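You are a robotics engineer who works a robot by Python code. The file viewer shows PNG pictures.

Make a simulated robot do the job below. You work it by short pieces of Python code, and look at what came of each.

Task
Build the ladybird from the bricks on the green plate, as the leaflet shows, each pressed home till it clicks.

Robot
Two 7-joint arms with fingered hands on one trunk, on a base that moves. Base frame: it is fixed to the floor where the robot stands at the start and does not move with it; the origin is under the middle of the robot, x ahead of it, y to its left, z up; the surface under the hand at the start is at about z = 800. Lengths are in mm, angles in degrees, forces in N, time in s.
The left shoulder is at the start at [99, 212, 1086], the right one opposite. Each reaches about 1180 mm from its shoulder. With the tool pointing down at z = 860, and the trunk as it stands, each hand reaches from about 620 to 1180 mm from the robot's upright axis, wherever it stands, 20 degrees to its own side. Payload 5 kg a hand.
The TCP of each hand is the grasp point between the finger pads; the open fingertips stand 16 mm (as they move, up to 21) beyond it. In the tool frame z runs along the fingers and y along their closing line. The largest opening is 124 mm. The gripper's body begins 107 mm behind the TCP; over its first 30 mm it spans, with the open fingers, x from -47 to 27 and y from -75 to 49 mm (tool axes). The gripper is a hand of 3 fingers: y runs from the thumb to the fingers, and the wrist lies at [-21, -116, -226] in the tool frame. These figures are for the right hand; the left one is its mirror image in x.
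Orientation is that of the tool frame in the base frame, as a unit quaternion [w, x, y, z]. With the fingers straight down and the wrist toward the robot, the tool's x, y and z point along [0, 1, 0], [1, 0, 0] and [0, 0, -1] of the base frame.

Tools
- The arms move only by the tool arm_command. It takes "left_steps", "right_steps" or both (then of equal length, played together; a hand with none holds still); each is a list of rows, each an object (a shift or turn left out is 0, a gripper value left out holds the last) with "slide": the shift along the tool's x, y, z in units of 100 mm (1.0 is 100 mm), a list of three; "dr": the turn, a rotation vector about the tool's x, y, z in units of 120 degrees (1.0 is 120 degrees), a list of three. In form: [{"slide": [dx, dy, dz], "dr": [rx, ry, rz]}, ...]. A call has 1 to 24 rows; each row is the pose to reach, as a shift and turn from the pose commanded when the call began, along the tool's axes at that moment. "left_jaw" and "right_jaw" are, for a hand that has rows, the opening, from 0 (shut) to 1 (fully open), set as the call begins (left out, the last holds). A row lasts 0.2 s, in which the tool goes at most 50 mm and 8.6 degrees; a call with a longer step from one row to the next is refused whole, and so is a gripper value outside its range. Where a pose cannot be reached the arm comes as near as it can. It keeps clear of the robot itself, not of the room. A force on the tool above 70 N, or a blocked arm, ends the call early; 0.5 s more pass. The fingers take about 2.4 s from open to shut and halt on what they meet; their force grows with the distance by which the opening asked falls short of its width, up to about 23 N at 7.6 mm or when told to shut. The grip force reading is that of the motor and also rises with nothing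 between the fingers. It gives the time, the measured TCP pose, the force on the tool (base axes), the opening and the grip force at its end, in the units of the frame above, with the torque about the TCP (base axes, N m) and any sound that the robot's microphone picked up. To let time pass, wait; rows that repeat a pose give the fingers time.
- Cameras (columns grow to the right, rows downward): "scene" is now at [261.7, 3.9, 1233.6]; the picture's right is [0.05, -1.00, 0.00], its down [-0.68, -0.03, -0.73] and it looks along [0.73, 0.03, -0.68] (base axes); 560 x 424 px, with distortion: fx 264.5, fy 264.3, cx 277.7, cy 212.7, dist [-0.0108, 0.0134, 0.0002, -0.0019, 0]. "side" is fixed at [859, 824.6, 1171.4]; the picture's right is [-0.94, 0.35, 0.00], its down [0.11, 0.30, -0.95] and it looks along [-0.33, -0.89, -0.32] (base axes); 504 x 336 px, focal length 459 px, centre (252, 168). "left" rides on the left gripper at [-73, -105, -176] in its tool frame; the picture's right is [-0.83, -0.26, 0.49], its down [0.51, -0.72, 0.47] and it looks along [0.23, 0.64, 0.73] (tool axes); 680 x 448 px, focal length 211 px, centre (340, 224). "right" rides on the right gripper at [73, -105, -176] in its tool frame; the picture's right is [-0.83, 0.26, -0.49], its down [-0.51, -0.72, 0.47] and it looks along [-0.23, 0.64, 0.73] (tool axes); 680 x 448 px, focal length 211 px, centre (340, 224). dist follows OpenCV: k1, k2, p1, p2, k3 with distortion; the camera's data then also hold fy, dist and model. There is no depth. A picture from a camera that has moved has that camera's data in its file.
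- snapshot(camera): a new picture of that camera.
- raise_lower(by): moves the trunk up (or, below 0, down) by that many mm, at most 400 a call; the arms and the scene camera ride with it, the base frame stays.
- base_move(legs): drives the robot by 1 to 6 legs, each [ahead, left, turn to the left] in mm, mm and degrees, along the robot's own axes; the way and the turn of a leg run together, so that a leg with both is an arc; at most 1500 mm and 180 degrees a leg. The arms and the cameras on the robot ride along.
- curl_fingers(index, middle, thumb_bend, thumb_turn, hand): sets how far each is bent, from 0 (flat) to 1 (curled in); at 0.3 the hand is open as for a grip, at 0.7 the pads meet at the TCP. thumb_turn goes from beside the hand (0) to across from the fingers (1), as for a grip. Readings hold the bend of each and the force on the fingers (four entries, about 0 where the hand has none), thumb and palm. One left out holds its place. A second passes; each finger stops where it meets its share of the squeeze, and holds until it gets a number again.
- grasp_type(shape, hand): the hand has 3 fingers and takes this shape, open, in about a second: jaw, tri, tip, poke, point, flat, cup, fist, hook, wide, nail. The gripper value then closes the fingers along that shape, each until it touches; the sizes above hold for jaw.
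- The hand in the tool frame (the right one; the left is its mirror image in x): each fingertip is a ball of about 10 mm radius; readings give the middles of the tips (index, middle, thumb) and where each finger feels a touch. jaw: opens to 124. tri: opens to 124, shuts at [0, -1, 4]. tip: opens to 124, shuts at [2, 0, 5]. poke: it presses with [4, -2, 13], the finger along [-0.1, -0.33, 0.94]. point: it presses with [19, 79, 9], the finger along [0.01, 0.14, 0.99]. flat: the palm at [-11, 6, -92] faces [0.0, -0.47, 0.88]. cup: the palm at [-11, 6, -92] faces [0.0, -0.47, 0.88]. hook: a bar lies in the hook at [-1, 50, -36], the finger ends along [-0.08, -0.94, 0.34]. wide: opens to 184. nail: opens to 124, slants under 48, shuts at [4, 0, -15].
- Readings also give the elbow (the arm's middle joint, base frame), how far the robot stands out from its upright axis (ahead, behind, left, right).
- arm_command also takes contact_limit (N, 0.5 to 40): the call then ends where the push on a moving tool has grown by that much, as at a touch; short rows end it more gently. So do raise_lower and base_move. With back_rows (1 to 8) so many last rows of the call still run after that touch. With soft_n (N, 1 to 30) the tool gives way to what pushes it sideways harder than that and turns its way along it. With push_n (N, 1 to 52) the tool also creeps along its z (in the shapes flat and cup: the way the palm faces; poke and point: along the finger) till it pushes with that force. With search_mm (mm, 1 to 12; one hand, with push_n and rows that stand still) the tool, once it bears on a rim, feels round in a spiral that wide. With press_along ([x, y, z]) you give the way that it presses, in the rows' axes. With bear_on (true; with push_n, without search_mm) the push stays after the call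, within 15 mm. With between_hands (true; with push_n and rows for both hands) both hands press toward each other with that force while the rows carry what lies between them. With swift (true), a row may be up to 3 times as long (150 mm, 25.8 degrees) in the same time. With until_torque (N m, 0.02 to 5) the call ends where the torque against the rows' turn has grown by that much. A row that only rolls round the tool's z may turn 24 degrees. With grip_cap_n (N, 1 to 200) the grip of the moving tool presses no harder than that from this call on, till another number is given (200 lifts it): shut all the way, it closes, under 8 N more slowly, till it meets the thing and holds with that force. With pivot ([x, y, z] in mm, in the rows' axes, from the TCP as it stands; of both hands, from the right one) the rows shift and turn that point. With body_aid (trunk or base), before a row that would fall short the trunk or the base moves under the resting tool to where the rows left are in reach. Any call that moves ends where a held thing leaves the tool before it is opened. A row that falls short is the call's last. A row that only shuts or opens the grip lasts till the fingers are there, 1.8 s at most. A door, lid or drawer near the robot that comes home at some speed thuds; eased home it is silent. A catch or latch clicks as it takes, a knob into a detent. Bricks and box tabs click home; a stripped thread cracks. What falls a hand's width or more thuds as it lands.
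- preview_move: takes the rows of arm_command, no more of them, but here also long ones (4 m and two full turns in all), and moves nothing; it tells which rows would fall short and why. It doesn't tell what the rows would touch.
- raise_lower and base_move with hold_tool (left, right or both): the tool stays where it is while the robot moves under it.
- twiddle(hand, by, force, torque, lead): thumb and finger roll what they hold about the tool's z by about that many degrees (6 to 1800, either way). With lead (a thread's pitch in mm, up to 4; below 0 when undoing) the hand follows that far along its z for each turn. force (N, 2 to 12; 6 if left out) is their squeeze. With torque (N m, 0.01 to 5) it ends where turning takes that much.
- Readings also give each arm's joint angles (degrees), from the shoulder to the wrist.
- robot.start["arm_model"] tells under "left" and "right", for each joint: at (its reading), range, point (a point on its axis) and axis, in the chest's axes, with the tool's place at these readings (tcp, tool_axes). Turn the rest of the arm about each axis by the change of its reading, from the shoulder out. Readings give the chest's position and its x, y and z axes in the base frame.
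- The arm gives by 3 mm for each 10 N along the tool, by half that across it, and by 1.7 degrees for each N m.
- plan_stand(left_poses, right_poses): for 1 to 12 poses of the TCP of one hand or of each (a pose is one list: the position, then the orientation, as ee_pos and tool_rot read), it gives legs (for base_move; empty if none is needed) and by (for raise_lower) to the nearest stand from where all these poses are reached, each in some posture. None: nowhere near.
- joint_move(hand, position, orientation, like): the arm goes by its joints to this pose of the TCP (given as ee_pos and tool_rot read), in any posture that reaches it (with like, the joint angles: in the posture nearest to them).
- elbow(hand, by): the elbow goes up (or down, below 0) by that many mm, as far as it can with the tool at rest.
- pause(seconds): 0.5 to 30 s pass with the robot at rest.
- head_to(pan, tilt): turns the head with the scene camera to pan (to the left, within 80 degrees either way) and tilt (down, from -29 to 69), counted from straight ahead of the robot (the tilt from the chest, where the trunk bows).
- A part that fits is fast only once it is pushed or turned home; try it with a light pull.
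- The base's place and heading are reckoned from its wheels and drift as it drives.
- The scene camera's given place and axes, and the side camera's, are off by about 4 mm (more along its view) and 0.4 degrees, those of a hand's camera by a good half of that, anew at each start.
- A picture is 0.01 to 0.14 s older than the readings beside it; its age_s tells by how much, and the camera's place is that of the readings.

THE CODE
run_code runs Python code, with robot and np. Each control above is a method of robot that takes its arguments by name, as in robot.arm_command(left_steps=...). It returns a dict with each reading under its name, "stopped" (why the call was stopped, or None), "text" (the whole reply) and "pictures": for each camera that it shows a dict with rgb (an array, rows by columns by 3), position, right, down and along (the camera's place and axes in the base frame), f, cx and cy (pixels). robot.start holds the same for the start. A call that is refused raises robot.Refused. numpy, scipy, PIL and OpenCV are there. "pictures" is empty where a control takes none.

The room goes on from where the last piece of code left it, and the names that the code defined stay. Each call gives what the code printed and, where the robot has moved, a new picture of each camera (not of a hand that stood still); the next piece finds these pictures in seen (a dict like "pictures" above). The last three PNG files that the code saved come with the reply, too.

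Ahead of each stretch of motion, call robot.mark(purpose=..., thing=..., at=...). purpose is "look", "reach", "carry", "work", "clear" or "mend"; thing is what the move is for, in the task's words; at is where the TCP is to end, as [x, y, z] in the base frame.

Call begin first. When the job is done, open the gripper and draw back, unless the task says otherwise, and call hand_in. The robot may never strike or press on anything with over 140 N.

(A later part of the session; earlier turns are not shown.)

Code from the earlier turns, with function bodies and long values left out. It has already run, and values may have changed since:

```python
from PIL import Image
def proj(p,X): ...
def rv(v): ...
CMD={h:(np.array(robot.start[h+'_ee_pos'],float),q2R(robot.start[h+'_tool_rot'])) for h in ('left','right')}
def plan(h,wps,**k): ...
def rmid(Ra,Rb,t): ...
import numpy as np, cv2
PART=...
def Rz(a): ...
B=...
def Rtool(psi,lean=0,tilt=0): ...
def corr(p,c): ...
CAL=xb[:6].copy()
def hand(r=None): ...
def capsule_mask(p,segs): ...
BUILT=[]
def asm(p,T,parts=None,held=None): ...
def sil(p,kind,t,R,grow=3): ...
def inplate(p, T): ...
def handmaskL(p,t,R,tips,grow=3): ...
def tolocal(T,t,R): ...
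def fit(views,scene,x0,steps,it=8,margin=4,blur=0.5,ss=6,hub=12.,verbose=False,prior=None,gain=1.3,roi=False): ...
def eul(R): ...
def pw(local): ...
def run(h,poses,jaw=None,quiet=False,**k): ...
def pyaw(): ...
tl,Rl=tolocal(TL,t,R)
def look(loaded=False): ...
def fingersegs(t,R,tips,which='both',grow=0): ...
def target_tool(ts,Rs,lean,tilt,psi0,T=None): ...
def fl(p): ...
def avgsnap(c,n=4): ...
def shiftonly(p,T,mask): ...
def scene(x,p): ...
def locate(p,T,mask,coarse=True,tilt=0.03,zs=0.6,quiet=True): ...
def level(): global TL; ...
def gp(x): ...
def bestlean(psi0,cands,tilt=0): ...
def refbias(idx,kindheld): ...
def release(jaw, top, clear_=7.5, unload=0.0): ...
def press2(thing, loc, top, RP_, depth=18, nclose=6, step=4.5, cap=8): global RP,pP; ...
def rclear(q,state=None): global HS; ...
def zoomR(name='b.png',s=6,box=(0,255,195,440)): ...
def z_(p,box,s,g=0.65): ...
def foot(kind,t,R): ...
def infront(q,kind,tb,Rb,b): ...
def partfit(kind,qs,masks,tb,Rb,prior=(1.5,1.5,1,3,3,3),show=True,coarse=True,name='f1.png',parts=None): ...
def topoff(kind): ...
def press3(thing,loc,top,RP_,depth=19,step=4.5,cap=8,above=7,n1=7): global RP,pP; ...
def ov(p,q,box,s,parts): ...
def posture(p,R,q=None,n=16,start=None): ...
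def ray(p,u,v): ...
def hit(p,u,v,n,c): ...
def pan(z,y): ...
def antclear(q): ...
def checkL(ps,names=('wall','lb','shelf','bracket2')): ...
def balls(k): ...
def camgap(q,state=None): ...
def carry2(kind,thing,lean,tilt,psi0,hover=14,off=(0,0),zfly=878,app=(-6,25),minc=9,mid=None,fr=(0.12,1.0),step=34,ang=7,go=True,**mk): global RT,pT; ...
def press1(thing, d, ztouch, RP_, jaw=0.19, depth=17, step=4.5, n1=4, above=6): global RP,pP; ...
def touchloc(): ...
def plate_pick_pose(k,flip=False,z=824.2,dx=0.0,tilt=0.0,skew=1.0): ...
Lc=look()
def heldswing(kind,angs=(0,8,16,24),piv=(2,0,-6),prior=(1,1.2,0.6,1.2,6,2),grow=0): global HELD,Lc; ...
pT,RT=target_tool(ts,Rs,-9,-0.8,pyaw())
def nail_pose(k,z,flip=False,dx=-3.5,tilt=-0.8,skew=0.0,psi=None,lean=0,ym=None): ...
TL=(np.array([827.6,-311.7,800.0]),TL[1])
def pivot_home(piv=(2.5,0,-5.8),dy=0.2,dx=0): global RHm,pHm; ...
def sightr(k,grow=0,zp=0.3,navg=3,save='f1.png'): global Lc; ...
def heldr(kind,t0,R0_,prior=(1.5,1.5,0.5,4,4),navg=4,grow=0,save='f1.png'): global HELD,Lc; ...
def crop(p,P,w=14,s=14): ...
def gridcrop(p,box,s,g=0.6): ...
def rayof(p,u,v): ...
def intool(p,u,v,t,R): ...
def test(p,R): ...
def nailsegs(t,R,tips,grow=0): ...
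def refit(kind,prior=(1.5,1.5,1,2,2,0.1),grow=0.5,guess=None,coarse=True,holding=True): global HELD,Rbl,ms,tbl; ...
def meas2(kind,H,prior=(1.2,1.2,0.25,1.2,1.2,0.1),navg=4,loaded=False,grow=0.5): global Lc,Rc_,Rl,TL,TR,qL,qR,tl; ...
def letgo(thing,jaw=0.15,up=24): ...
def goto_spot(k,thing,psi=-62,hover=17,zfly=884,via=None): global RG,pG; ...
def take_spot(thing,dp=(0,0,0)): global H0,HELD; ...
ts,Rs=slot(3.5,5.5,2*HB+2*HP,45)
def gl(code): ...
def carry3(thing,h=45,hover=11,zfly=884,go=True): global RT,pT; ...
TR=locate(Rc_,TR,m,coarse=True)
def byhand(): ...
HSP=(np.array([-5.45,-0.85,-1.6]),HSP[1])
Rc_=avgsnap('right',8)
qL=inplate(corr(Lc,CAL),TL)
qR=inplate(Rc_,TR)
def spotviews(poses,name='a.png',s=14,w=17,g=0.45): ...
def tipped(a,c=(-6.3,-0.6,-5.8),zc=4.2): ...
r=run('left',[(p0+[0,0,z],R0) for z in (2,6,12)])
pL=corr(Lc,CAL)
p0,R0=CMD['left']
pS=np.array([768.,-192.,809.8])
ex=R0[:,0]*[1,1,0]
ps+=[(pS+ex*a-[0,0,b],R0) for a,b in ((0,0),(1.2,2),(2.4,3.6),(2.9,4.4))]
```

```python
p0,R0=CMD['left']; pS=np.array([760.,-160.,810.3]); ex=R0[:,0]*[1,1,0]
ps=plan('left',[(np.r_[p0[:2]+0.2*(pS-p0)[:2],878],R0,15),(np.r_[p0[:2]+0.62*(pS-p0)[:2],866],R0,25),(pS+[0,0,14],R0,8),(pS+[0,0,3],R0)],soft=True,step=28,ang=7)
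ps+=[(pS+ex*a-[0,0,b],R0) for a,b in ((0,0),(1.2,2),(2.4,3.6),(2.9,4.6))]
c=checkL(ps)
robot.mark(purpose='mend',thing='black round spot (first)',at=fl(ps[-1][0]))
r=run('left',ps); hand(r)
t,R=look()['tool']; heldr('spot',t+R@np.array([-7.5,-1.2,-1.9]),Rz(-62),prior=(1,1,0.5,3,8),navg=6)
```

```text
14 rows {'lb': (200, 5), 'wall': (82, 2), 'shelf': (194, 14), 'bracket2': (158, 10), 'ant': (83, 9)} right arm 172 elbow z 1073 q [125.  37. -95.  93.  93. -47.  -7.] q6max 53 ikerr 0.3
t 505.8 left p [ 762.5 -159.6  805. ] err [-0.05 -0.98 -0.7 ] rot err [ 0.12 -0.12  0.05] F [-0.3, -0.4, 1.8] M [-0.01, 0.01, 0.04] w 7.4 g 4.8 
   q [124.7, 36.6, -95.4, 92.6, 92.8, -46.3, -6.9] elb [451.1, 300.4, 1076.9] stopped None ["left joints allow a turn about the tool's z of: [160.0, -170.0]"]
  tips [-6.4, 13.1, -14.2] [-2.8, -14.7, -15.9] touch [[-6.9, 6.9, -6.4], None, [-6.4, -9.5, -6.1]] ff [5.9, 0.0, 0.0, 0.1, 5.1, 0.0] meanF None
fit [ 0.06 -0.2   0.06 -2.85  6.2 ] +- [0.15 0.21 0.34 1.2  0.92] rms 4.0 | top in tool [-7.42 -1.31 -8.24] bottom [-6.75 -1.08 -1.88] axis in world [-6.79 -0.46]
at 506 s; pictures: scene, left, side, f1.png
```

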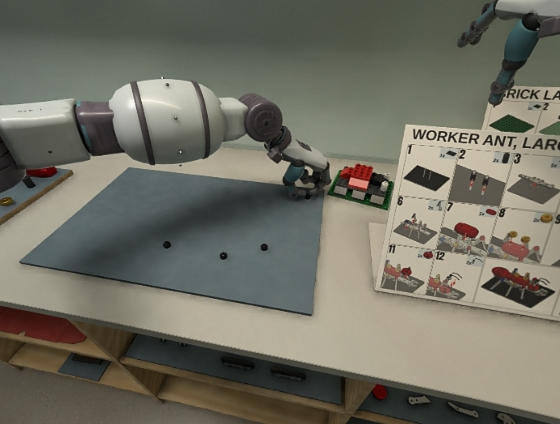

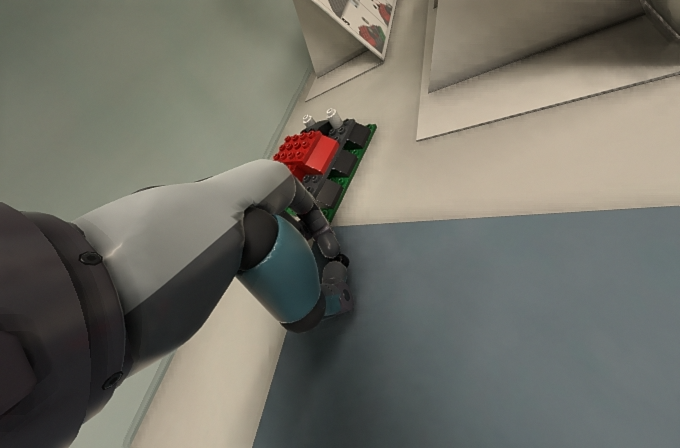

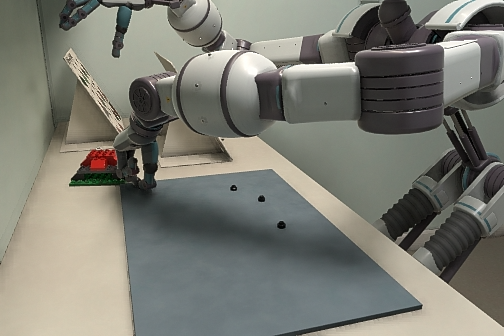

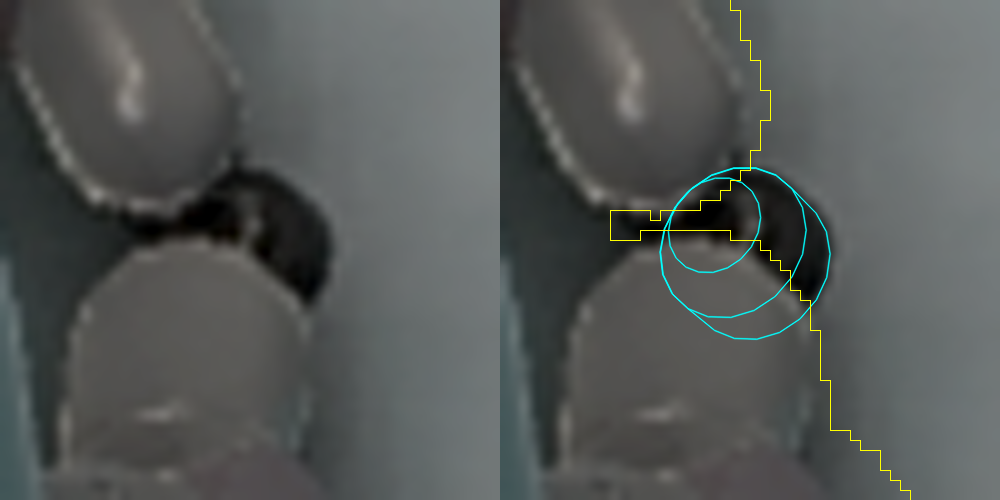

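```python
p0,R0=CMD['left']; t,R=Lc['tool']; B['spot1'][1:3]=[float(v) for v in (t+R@np.array([-7.1,-1.2,-2]))[:2]]
p1=p0+R0@np.array([-4.1,-0.3,0.6])
r=run('left',[(p0,R0),(0.5*(p0+p1),R0),(p1,R0)],jaw=0.14); hand(r); sightr('spot1',navg=6)
```

```text
t 507.6 left p [ 758.3 -161.6  804.9] err [-0.51 -1.28 -0.2 ] rot err [ 0.15 -0.23  0.05] F [0.4, 0.8, -0.2] M [0.02, 0.01, 0.06] w 18.2 g 0.0 
   q [124.6, 36.7, -95.5, 93.4, 92.1, -46.2, -6.1] elb [447.6, 303.9, 1078.3] stopped None ["left joints allow a turn about the tool's z of: [160.0, -170.0]"]
  tips [-5.2, 19.0, -14.4] [-3.1, -19.1, -15.9] touch None ff [0.0, 0.0, 0.0, 0.0, 0.0, 0.1] meanF None
spot1 [ 756.75 -162.42  807.02] +- [0.25 0.21 0.29] was [ 755.8 -161.7] rms 5.5 tool-cmd [-0.47 -0.7  -0.04] in tool [-2.06  0.51 -1.96]
at 508 s; pictures: scene, left, side, f1.png
```

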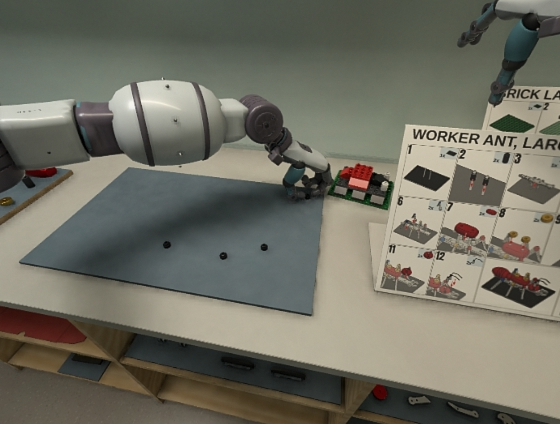

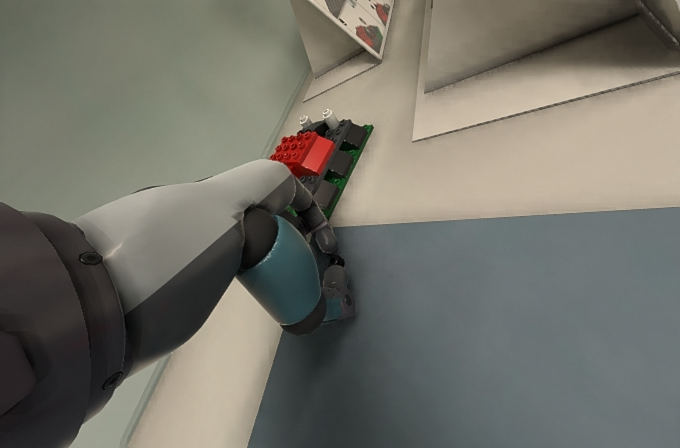

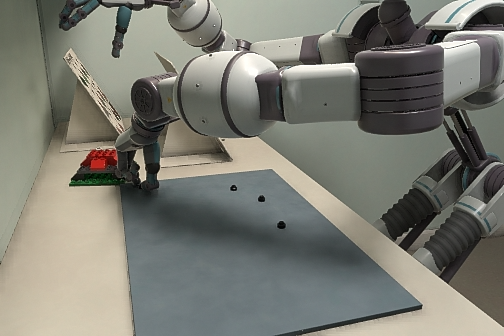

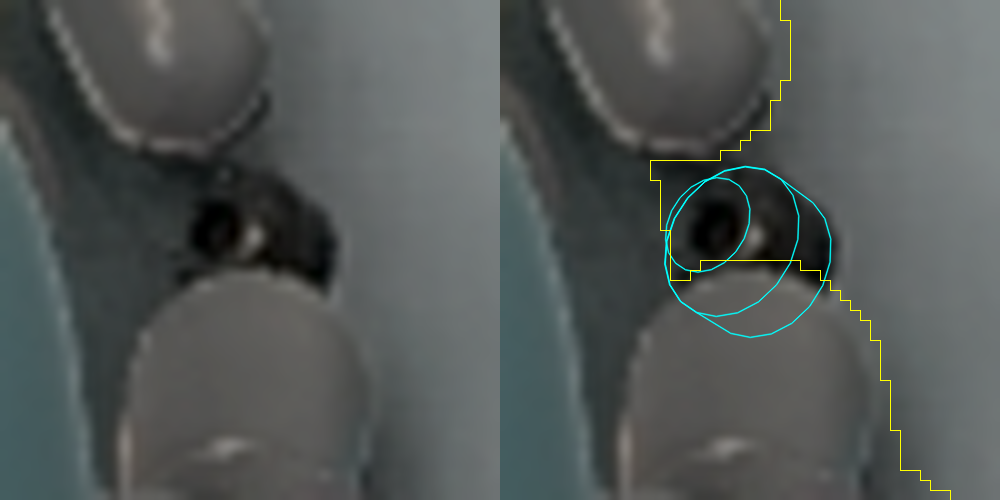

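```python
def hole(q,P,rad=3.6,it=6):
    g=q['rgb'].astype(float).mean(2); uv=proj(q,np.array([P]))[0]; S=8
    x0,y0=int(uv[0])-10,int(uv[1])-10; a=cv2.resize(g[y0:y0+21,x0:x0+21],None,fx=S,fy=S,interpolation=cv2.INTER_CUBIC)
    yy,xx=np.mgrid[:21*S,:21*S]; xx=(xx+.5)/S-.5+x0; yy=(yy+.5)/S-.5+y0
    for _ in range(it):
        w=np.hypot(xx-uv[0],yy-uv[1])<rad; lo=np.percentile(a[w],5); hi=np.percentile(a[w],70); ww=w*np.clip((hi-a)/(hi-lo),0,1)
        uv=np.array([(ww*xx).sum(),(ww*yy).sum()])/ww.sum()
    return uv
def leftspot(Hh,name='f1.png',s=18,w=16,g=0.45,navg=8):
    global Lc
    Lc=look(); Lc['rgb']=avgsnap('left',navg)['rgb']; t,R=Lc['tool']; q=corr(Lc,CAL); tb=t+R@np.array(Hh); Rb=np.eye(3)
    uv=hole(q,tb+[0,0,10.8]); o,d=intool(q,*uv,t,R); z=Hh[2]-10.8; print('hole px',uv,'in tool at z',z,':',o+d*(z-o[2])/d[2])
    box=(338-w,262-w,338+w,262+w); im=z_(q,box,s,g); im2=im.copy(); drawspot(im2,q,box,s,tb,Rb); cv2.circle(im2,tuple(((uv-box[:2]+.5)*s).round().astype(int)),3,(255,0,255),-1)
    Image.fromarray(np.hstack([im,im2])).save(name); return im
def drawspot(im,q,box,s,tb,Rb):
    a=np.linspace(0,2*np.pi,40)
    for r_,zz,col in ((7.7,0,(255,255,0)),(7.7,6.4,(0,255,255)),(4.8,10.8,(0,255,255)),(2.8,10.8,(0,255,0))):
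        P=tb+np.c_[r_*np.cos(a),r_*np.sin(a),0*a+zz]@Rb.T; uv=(proj(q,P)-box[:2]+0.5)*s; cv2.polylines(im,[(uv*8).round().astype(np.int32)],True,col,1,cv2.LINE_AA,3)
imO=leftspot((-2.65,-0.55,-1.96),name='a.png')
r=run('left',[CMD['left']],jaw=0.0,grip_cap_n=4); hand(r)
imM=leftspot((-2.9,-0.9,-1.96))
```

```text
hole px [332.04 260.23] in tool at z -12.760000000000002 : [ -2.37   0.68 -12.76]
t 508.7 left p [ 758.7 -161.6  805.2] err [-0.11 -1.28  0.1 ] rot err [ 0.12 -0.12  0.05] F [0.1, 0.1, 2.1] M [0.0, 0.07, -0.01] w 9.6 g 4.5 
   q [124.7, 36.7, -95.5, 93.4, 92.1, -46.2, -6.1] elb [447.6, 303.9, 1078.3] stopped None ["left joints allow a turn about the tool's z of: [160.0, -170.0]"]
  tips [-6.1, 13.8, -14.9] [-3.1, -16.8, -17.0] touch [[-2.4, 6.9, -8.0], None, [-2.9, -8.6, -8.1]] ff [3.3, 0.1, 0.1, 0.0, 2.8, 0.0] meanF [-0.09, 0.06, 0.34]
hole px [332.09 258.71] in tool at z -12.760000000000002 : [ -2.87   2.19 -12.76]
at 509 s; pictures: scene, left, side, a.png, f1.png
```

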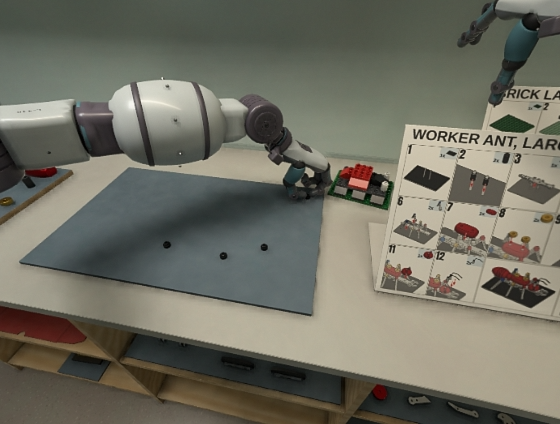

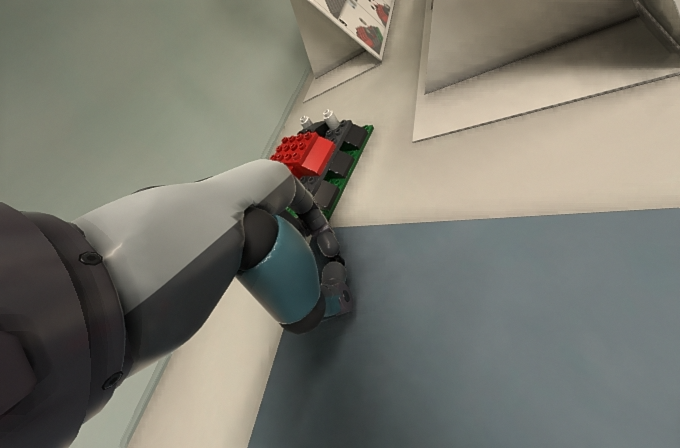

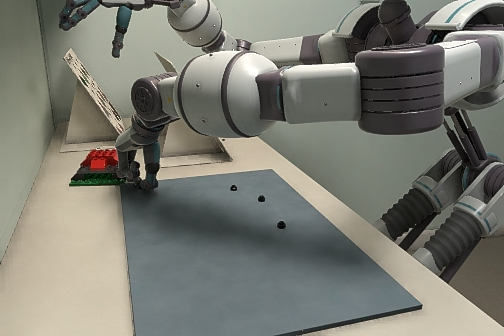

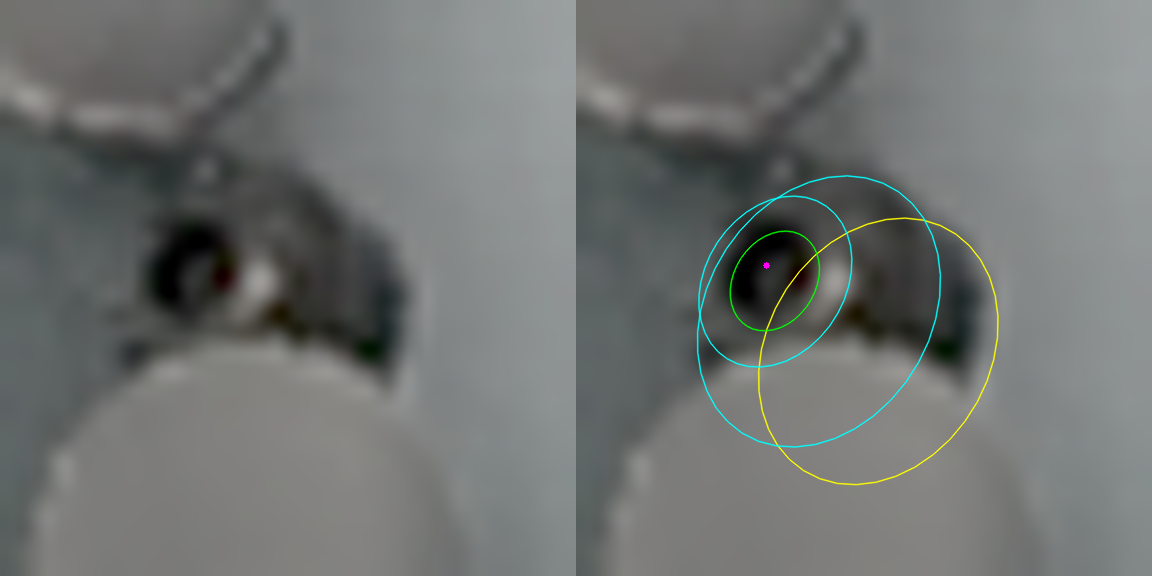

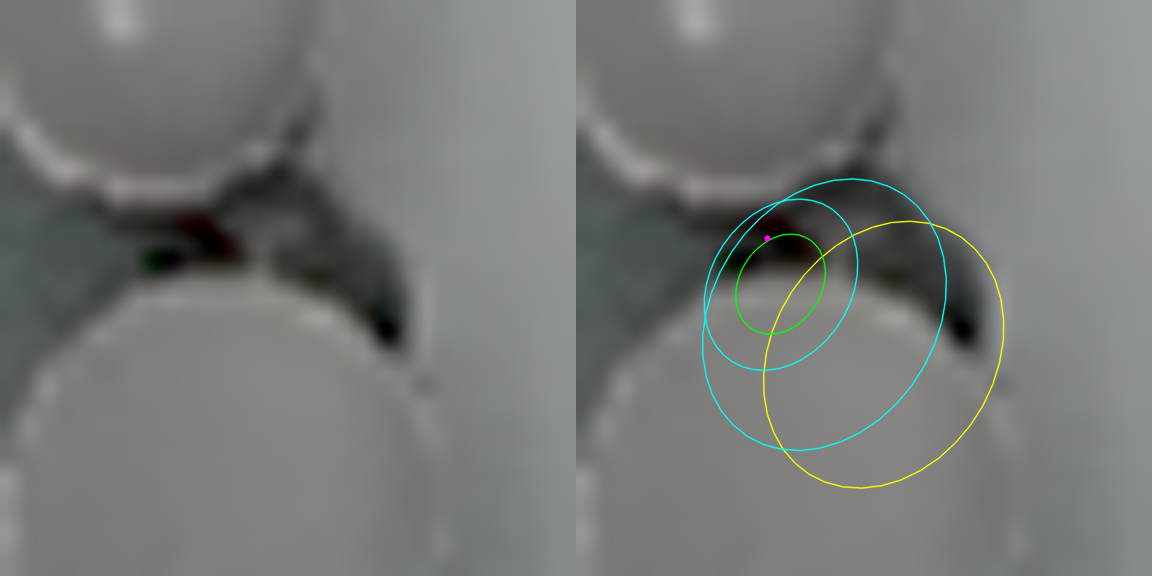

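```python
LM=Lc['rgb'].copy(); p0,R0=CMD['left']
robot.mark(purpose='carry',thing='black round spot (first)',at=fl(pw(ts)+[0,0,1]))
r=run('left',[(p0+[0,0,z],R0) for z in (0.8,1.8,3,5,9,15)],grip_cap_n=5); hand(r)
imL=leftspot((-2.85,-0.4,-2.35),name='a.png'); LL=Lc['rgb'].copy()
Image.fromarray(np.hstack([imM,imL,((imM.astype(int)-imL)*2+128).clip(0,255).astype('u1')])).save('f1.png')
```

```text
t 510.3 left p [ 758.3 -161.6  819.7] err [-0.51 -1.28 -0.4 ] rot err [ 0.23 -0.09  0.05] F [-0.5, -0.5, 0.0] M [0.0, -0.02, 0.0] w 7.9 g 5.2 
   q [125.3, 36.9, -94.7, 93.5, 92.7, -47.3, -6.0] elb [449.1, 302.9, 1081.2] stopped None ["left joints allow a turn about the tool's z of: [160.0, -170.0]"]
  tips [-4.5, 13.6, -13.6] [-3.5, -15.6, -15.9] touch [[-3.3, 7.1, -6.8], None, [-2.8, -8.0, -5.6]] ff [4.2, 0.0, 0.0, 0.0, 4.2, 0.1] meanF None
hole px [333.   258.63] in tool at z -13.15 : [ -3.97   1.49 -13.15]
at 510 s; pictures: scene, left, side, a.png, f1.png
```

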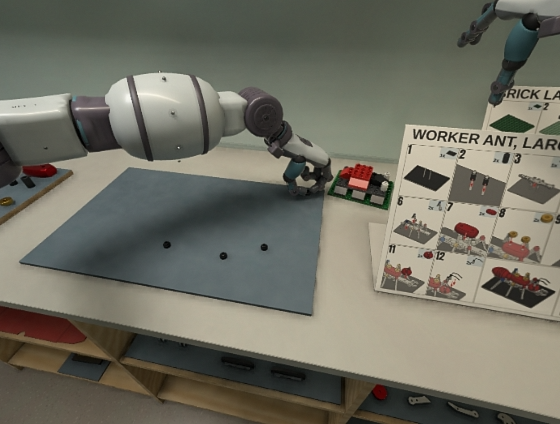

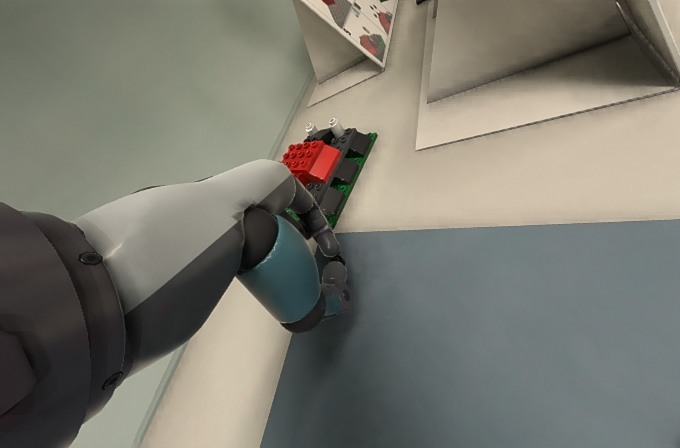

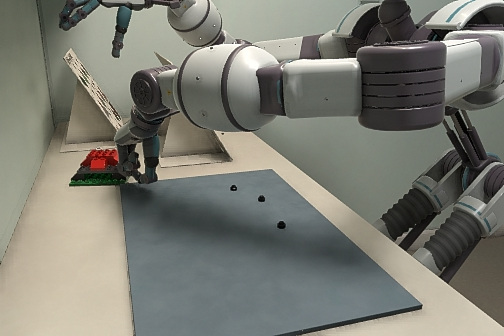

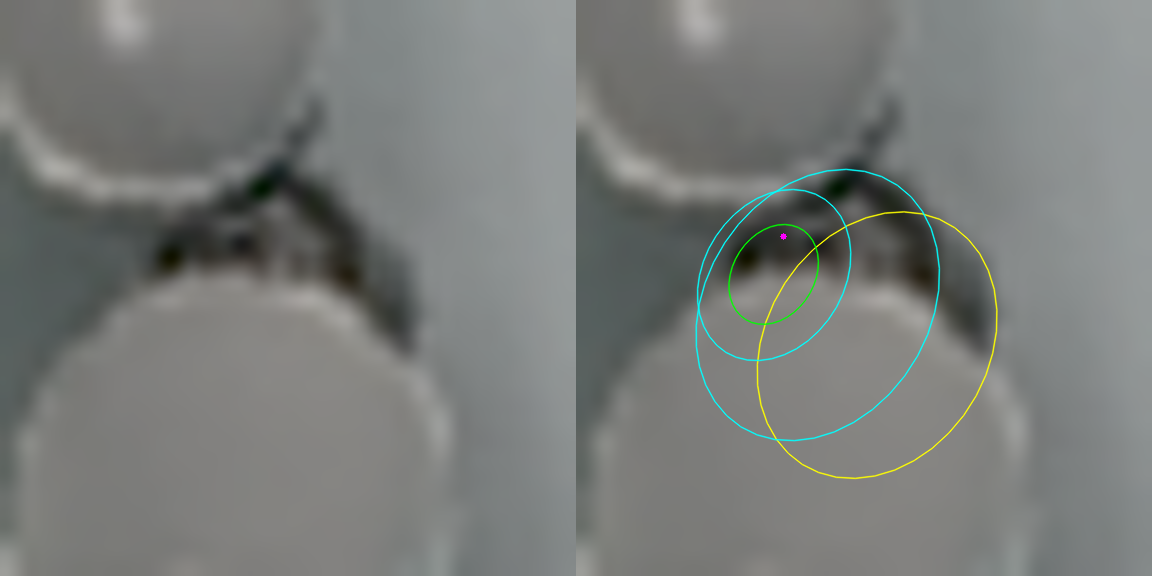

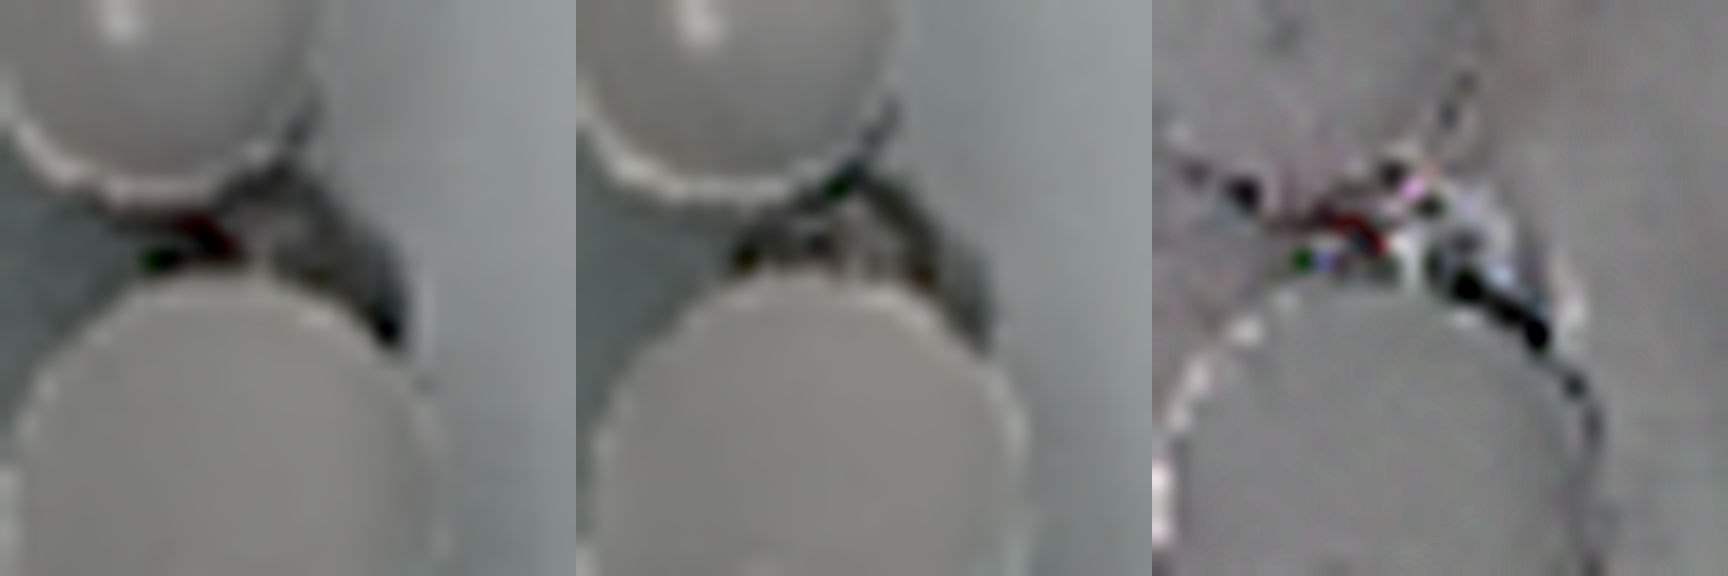

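```python
t,R=Lc['tool']; HSP=(np.array([-2.8,-0.3,-2.2]),R.T@Rz(pyaw()+45)); HSP=(HSP[0],Rtool(0,0,-0.8).T@Rz(0)); HELD=HSP
STUDS=[(x,y) for x in (-24,-8,8) for y in (-24,-8,8,24)]
def localfit(q,mask,rad=30):
    # shift of the red top near the slot, in plate axes, with z held
    yy,xx=np.mgrid[:q['rgb'].shape[0],:q['rgb'].shape[1]]; m=np.zeros(yy.shape,'f4')
    for x,y in STUDS:
        if np.hypot(x-ts[0],y-ts[1])<rad+8 and not any(k=='spot' and np.hypot(t_[0]-x,t_[1]-y)<3 for k,t_,_ in BUILT):
            P=np.array([[x+7.5*np.cos(a),y+7.5*np.sin(a),60] for a in np.linspace(0,6.28,16)]); cv2.fillConvexPoly(m,proj(q,P).round().astype(np.int32),1)
    m*=mask
    x,e,s_=fit([(q,m)],lambda x,p:asm(p,(np.r_[x[:2],0],np.eye(3)),BUILT),np.zeros(2),[.3,.3],it=8,ss=4,margin=6,roi=True)
    return x,s_,m.sum()
def both(tb,Rb=np.eye(3),name='f1.png',s=13,w=30,h=20,g=0.5):
    rows=[]
    for q in (qL,qR):
        u,v=proj(q,np.array([tb+[0,0,4]]))[0]; box=(int(u-w),int(v-h),int(u+w),int(v+h)); im=z_(q,box,s,g); im2=im.copy(); drawspot(im2,q,box,s,tb,Rb); a=np.linspace(0,2*np.pi,40)
        for x,y in STUDS:
            for r_ in (4.8,2.8):
                uv=(proj(q,np.c_[x+r_*np.cos(a),y+r_*np.sin(a),0*a+62.2])-box[:2]+0.5)*s; cv2.polylines(im2,[(uv*8).round().astype(np.int32)],True,(255,255,255),1,cv2.LINE_AA,3)
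        rows.append(np.hstack([im,im2]))
    Image.fromarray(np.vstack(rows)).save(name)
def meas3(navg=6,loaded=False):
    global TL,TR,qL,qR,tl,Rl,Lc,Rc_,OFF
    level(); Lc=look(loaded); Lc['rgb']=avgsnap('left',navg)['rgb']; t,R=Lc['tool']; pL=corr(Lc,CAL); tips=Lc['tips']
    TL=locate(pL,TL,handmaskL(pL,t,R,tips)*sil(pL,'spot',t+R@HSP[0],R@HSP[1],4),coarse=True)
    qL=inplate(pL,TL); tl,Rl=tolocal(TL,t,R); g=(tl+Rl@HSP[0],Rl@HSP[1])
    Rc_=avgsnap('right',navg); q=inplate(Rc_,TR); m=capsule_mask(q,fingersegs(tl,Rl,tips,grow=4))*sil(q,'spot',*g,5)
    TR=shiftonly(Rc_,TR,m); qR=inplate(Rc_,TR)
    xl=localfit(qL,handmaskL(pL,t,R,tips)*sil(qL,'spot',*g,3)); xr=localfit(qR,capsule_mask(qR,nailsegs(tl,Rl,tips,2))*sil(qR,'spot',*g,3))
    OFF=g[0]-ts; print('by hand',OFF,'tcp',tl-ts,'| local shift L',xl[0],'R',xr[0],'| in tool axes',(Rl.T@OFF).round(2)); both(*g); touchloc()
def carry3(thing,h=45,hover=9,zfly=882,go=True):
    global pT,RT
    pT,RT=target_tool(ts,Rs,0,-0.8,pyaw()+h); pH=pT+[0,0,hover]
    p0,R0=CMD['left']; d=pT-p0; L=np.linalg.norm(d[:2]); u=d[:2]/L; ua=np.array([0.35,-0.94])
    w=[(np.r_[p0[:2]+50*u,zfly-22],rmid(R0,RT,0.1),35),(np.r_[pH[:2]-110*ua,zfly+2],rmid(R0,RT,0.7),50)] if L>230 else [(np.r_[p0[:2]+0.25*d[:2],zfly-8],rmid(R0,RT,0.3),30)]
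    ps=plan('left',w+[(np.r_[pH[:2]-22*ua,zfly],RT,20),(pH,RT)],soft=True,step=34 if L>230 else 26,ang=7)
    c=checkL(ps); print('target',pT,'rows',[p.round(0) for p,_ in ps[-7:]])
    if c<12 or len(ps)>24 or not go: print('NOT RUN'); return None
    robot.mark(purpose='carry',thing=thing,at=fl(pT+[0,0,3]))
    r=run('left',ps); hand(r)
    if not r['stopped']: meas3()
    return r
print(eul(R@HSP[1]))
r=carry3('black round spot (first)')
```

```text
[  0.23  -0.06 -61.48]
11 rows {'lb': (195, 5), 'wall': (81, 2), 'shelf': (190, 14), 'bracket2': (156, 10), 'ant': (81, 9)} right arm 172 elbow z 1085 q [127.  17. -91.  68.  99. -52. -13.] q6max 53 ikerr 0.2
target [ 856.5  -292.59  855.86] rows [array([ 796., -209.,  875.]), array([ 811., -227.,  877.]), array([ 827., -246.,  879.]), array([ 842., -264.,  881.]), array([ 851., -279.,  876.]), array([ 855., -288.,  869.]), array([ 857., -293.,  865.])]
t 513.0 left p [ 857.8 -292.9  863. ] err [ 1.3  -0.31 -1.86] rot err [ 0.09 -0.01 -0.16] F [-0.6, -0.2, -0.6] M [0.01, -0.06, -0.01] w 7.7 g 5.2 
   q [127.2, 16.3, -91.5, 67.4, 99.0, -52.2, -12.7] elb [516.5, 143.5, 1091.8] stopped None ["left joints allow a turn about the tool's z of: [60.0, -150.0]"]
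  tips [-6.5, 13.6, -14.0] [-2.7, -15.9, -16.3] touch [[-2.4, 7.2, -6.7], None, [-3.1, -8.9, -6.2]] ff [4.0, 0.1, 0.1, 0.0, 4.1, 0.0] meanF None
   plate [ 824.38 -310.04  799.78] yaw -106.39 tilt [0.02 0.12] rms 6.0
   right: plate slid [ 0.09  0.07 -0.02] rms 6.0
by hand [0.24 0.83 8.36] tcp [-1.51  3.05  6.17] | local shift L [-0.01  0.05] R [-0.21 -0.24] | in tool axes [ 0.44  0.85 -8.35]
   index touches at [ 5.2  6.4 12.9]
   thumb touches at [-5.7 -5.5 12.3]
at 513 s; pictures: scene, left, side, f1.png
```

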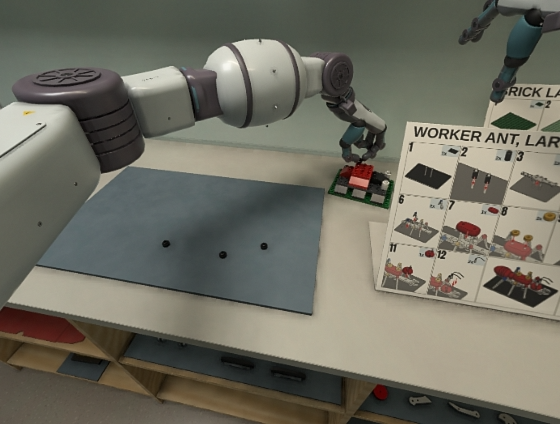

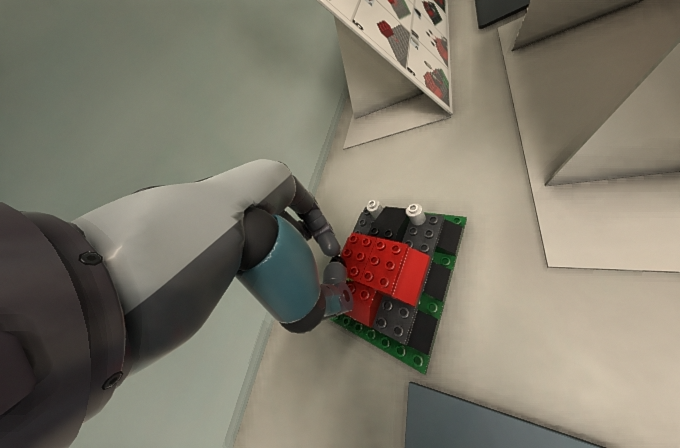

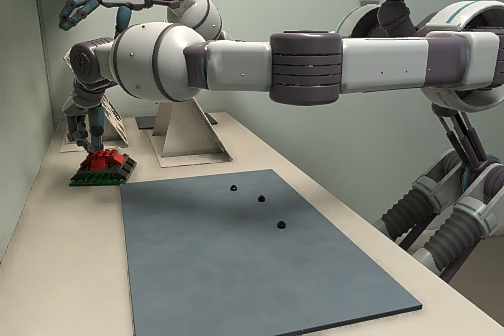

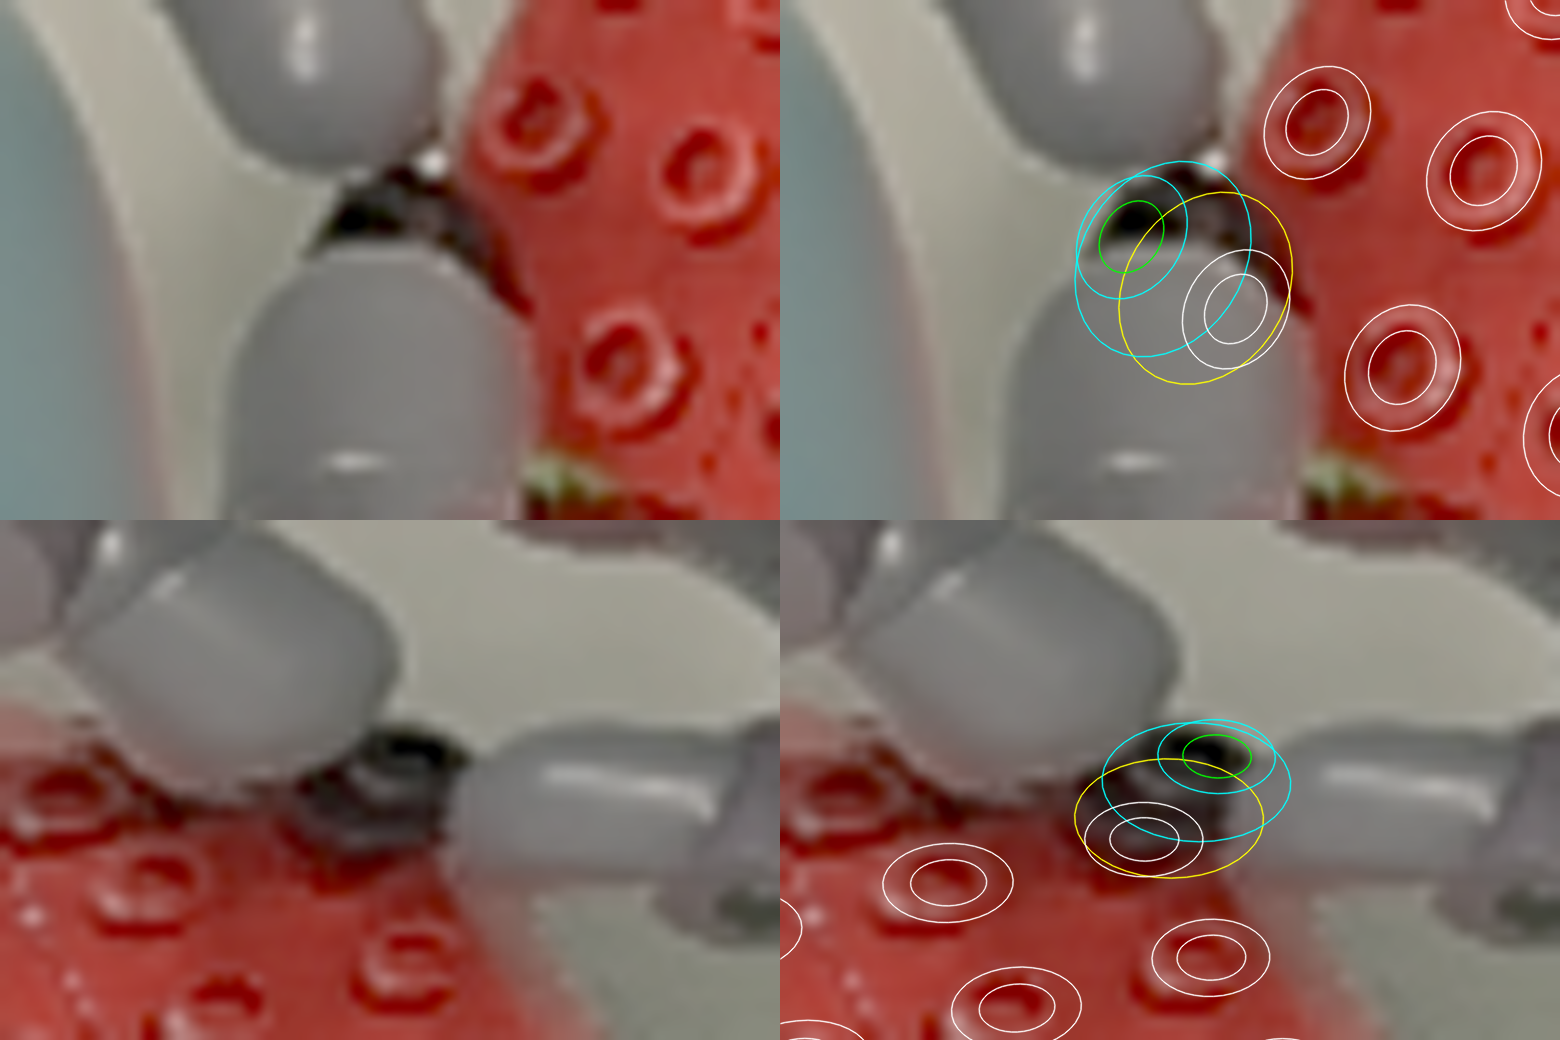

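```python
HSP=(np.array([-3.0,-0.6,-2.6]),HSP[1]); HELD=HSP
def step(d,n=2,**k):
    p0,R0=CMD['left']; dw=Rz(pyaw())@np.array(d,float)
    r=run('left',[(p0+np.r_[dw[:2]*min(1,(i+1)/max(1,n-1)),dw[2]*(i+1)/n],R0) for i in range(n)],**k); hand(r); meas3(); return r
r=step([-0.6,-0.45,-4.0],3)
```

```text
t 513.8 left p [ 856.7 -292.9  860.7] err [ 0.46 -1.02 -0.16] rot err [ 0.23 -0.09 -0.16] F [-0.3, 0.1, -0.2] M [-0.01, 0.0, 0.0] w 7.7 g 5.0 
   q [126.7, 16.4, -92.0, 67.5, 99.1, -51.5, -12.9] elb [515.0, 144.6, 1095.1] stopped None ["left joints allow a turn about the tool's z of: [60.0, -150.0]"]
  tips [-6.5, 13.6, -14.0] [-2.7, -15.9, -16.3] touch [[-3.3, 7.3, -5.4], None, [-2.7, -9.6, -6.8]] ff [4.3, 0.0, 0.0, 0.0, 4.2, 0.0] meanF None
   plate [ 823.81 -310.32  800.59] yaw -106.37 tilt [-0.01  0.02] rms 6.0
   right: plate slid [-0.09  0.    0.  ] rms 6.2
by hand [-0.43  0.14  4.78] tcp [-2.11  2.72  2.19] | local shift L [0.03 0.03] R [-0.29 -0.27] | in tool axes [ 0.43 -0.15 -4.78]
   index touches at [5.4 5.5 7.7]
   thumb touches at [-7.  -6.   8.9]
at 514 s; pictures: scene, left, side, f1.png
```

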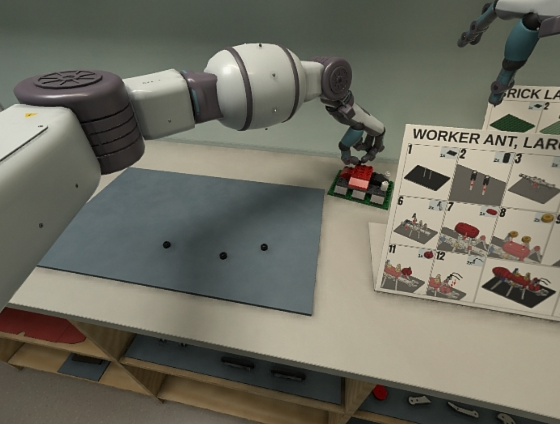

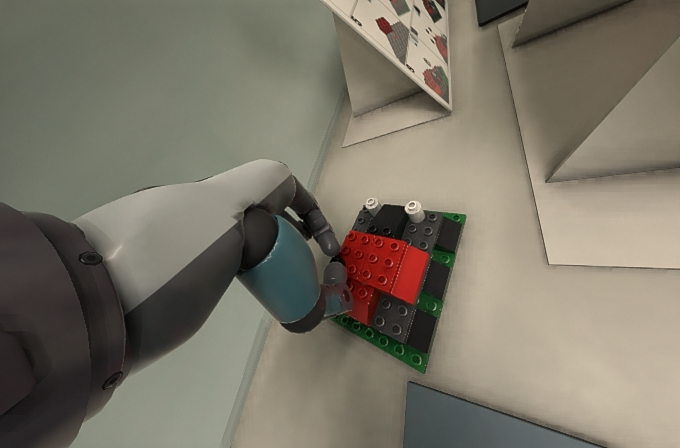

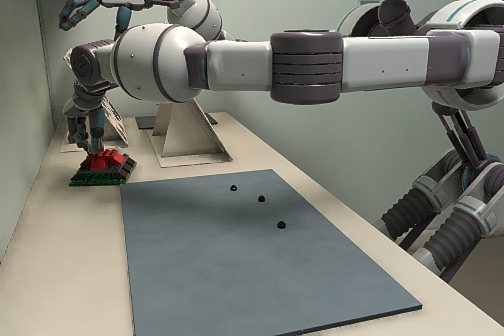

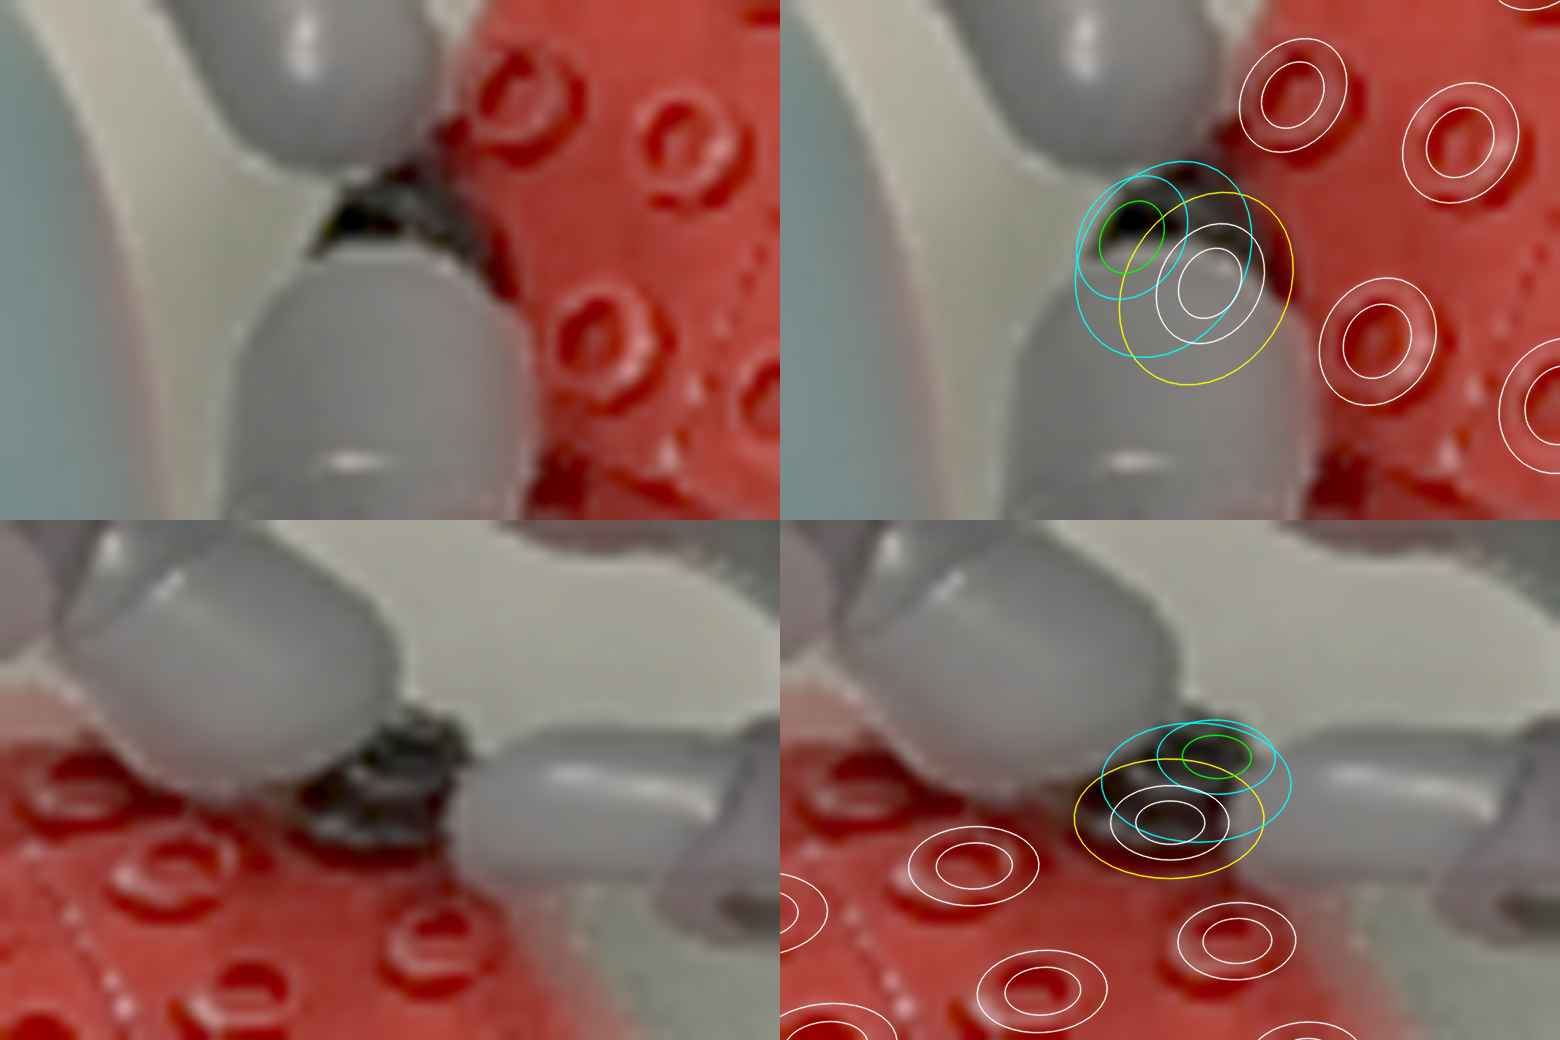

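```python
r=step([0.1,0,-1.6],2)
```

```text
t 514.2 left p [ 855.9 -292.6  859.9] err [-0.31 -0.62  0.64] rot err [ 0.04 -0.26 -0.16] F [-1.5, -0.4, 2.7] M [-0.03, -0.01, -0.01] w 7.9 g 5.2 
   q [126.7, 16.4, -92.1, 67.6, 99.0, -51.4, -12.8] elb [515.2, 142.8, 1094.0] stopped None ["left joints allow a turn about the tool's z of: [60.0, -150.0]"]
  tips [-5.5, 13.8, -15.1] [-2.7, -15.9, -16.3] touch [[-3.2, 7.4, -5.7], None, [-3.6, -9.1, -7.6]] ff [5.4, 0.0, 0.0, 0.1, 5.6, 0.0] meanF None
   plate [ 824.15 -310.35  800.03] yaw -106.33 tilt [-0.02  0.11] rms 6.1
   right: plate slid [ 0.07 -0.02  0.01] rms 6.0
by hand [ 0.   -0.83  4.5 ] tcp [-1.67  1.75  1.92] | local shift L [0.01 0.04] R [-0.26 -0.31] | in tool axes [-0.57 -0.52 -4.51]
   index touches at [5.8 4.6 7.7]
   thumb touches at [-5.6 -7.3  9.4]
at 514 s; pictures: scene, side, f1.png
```

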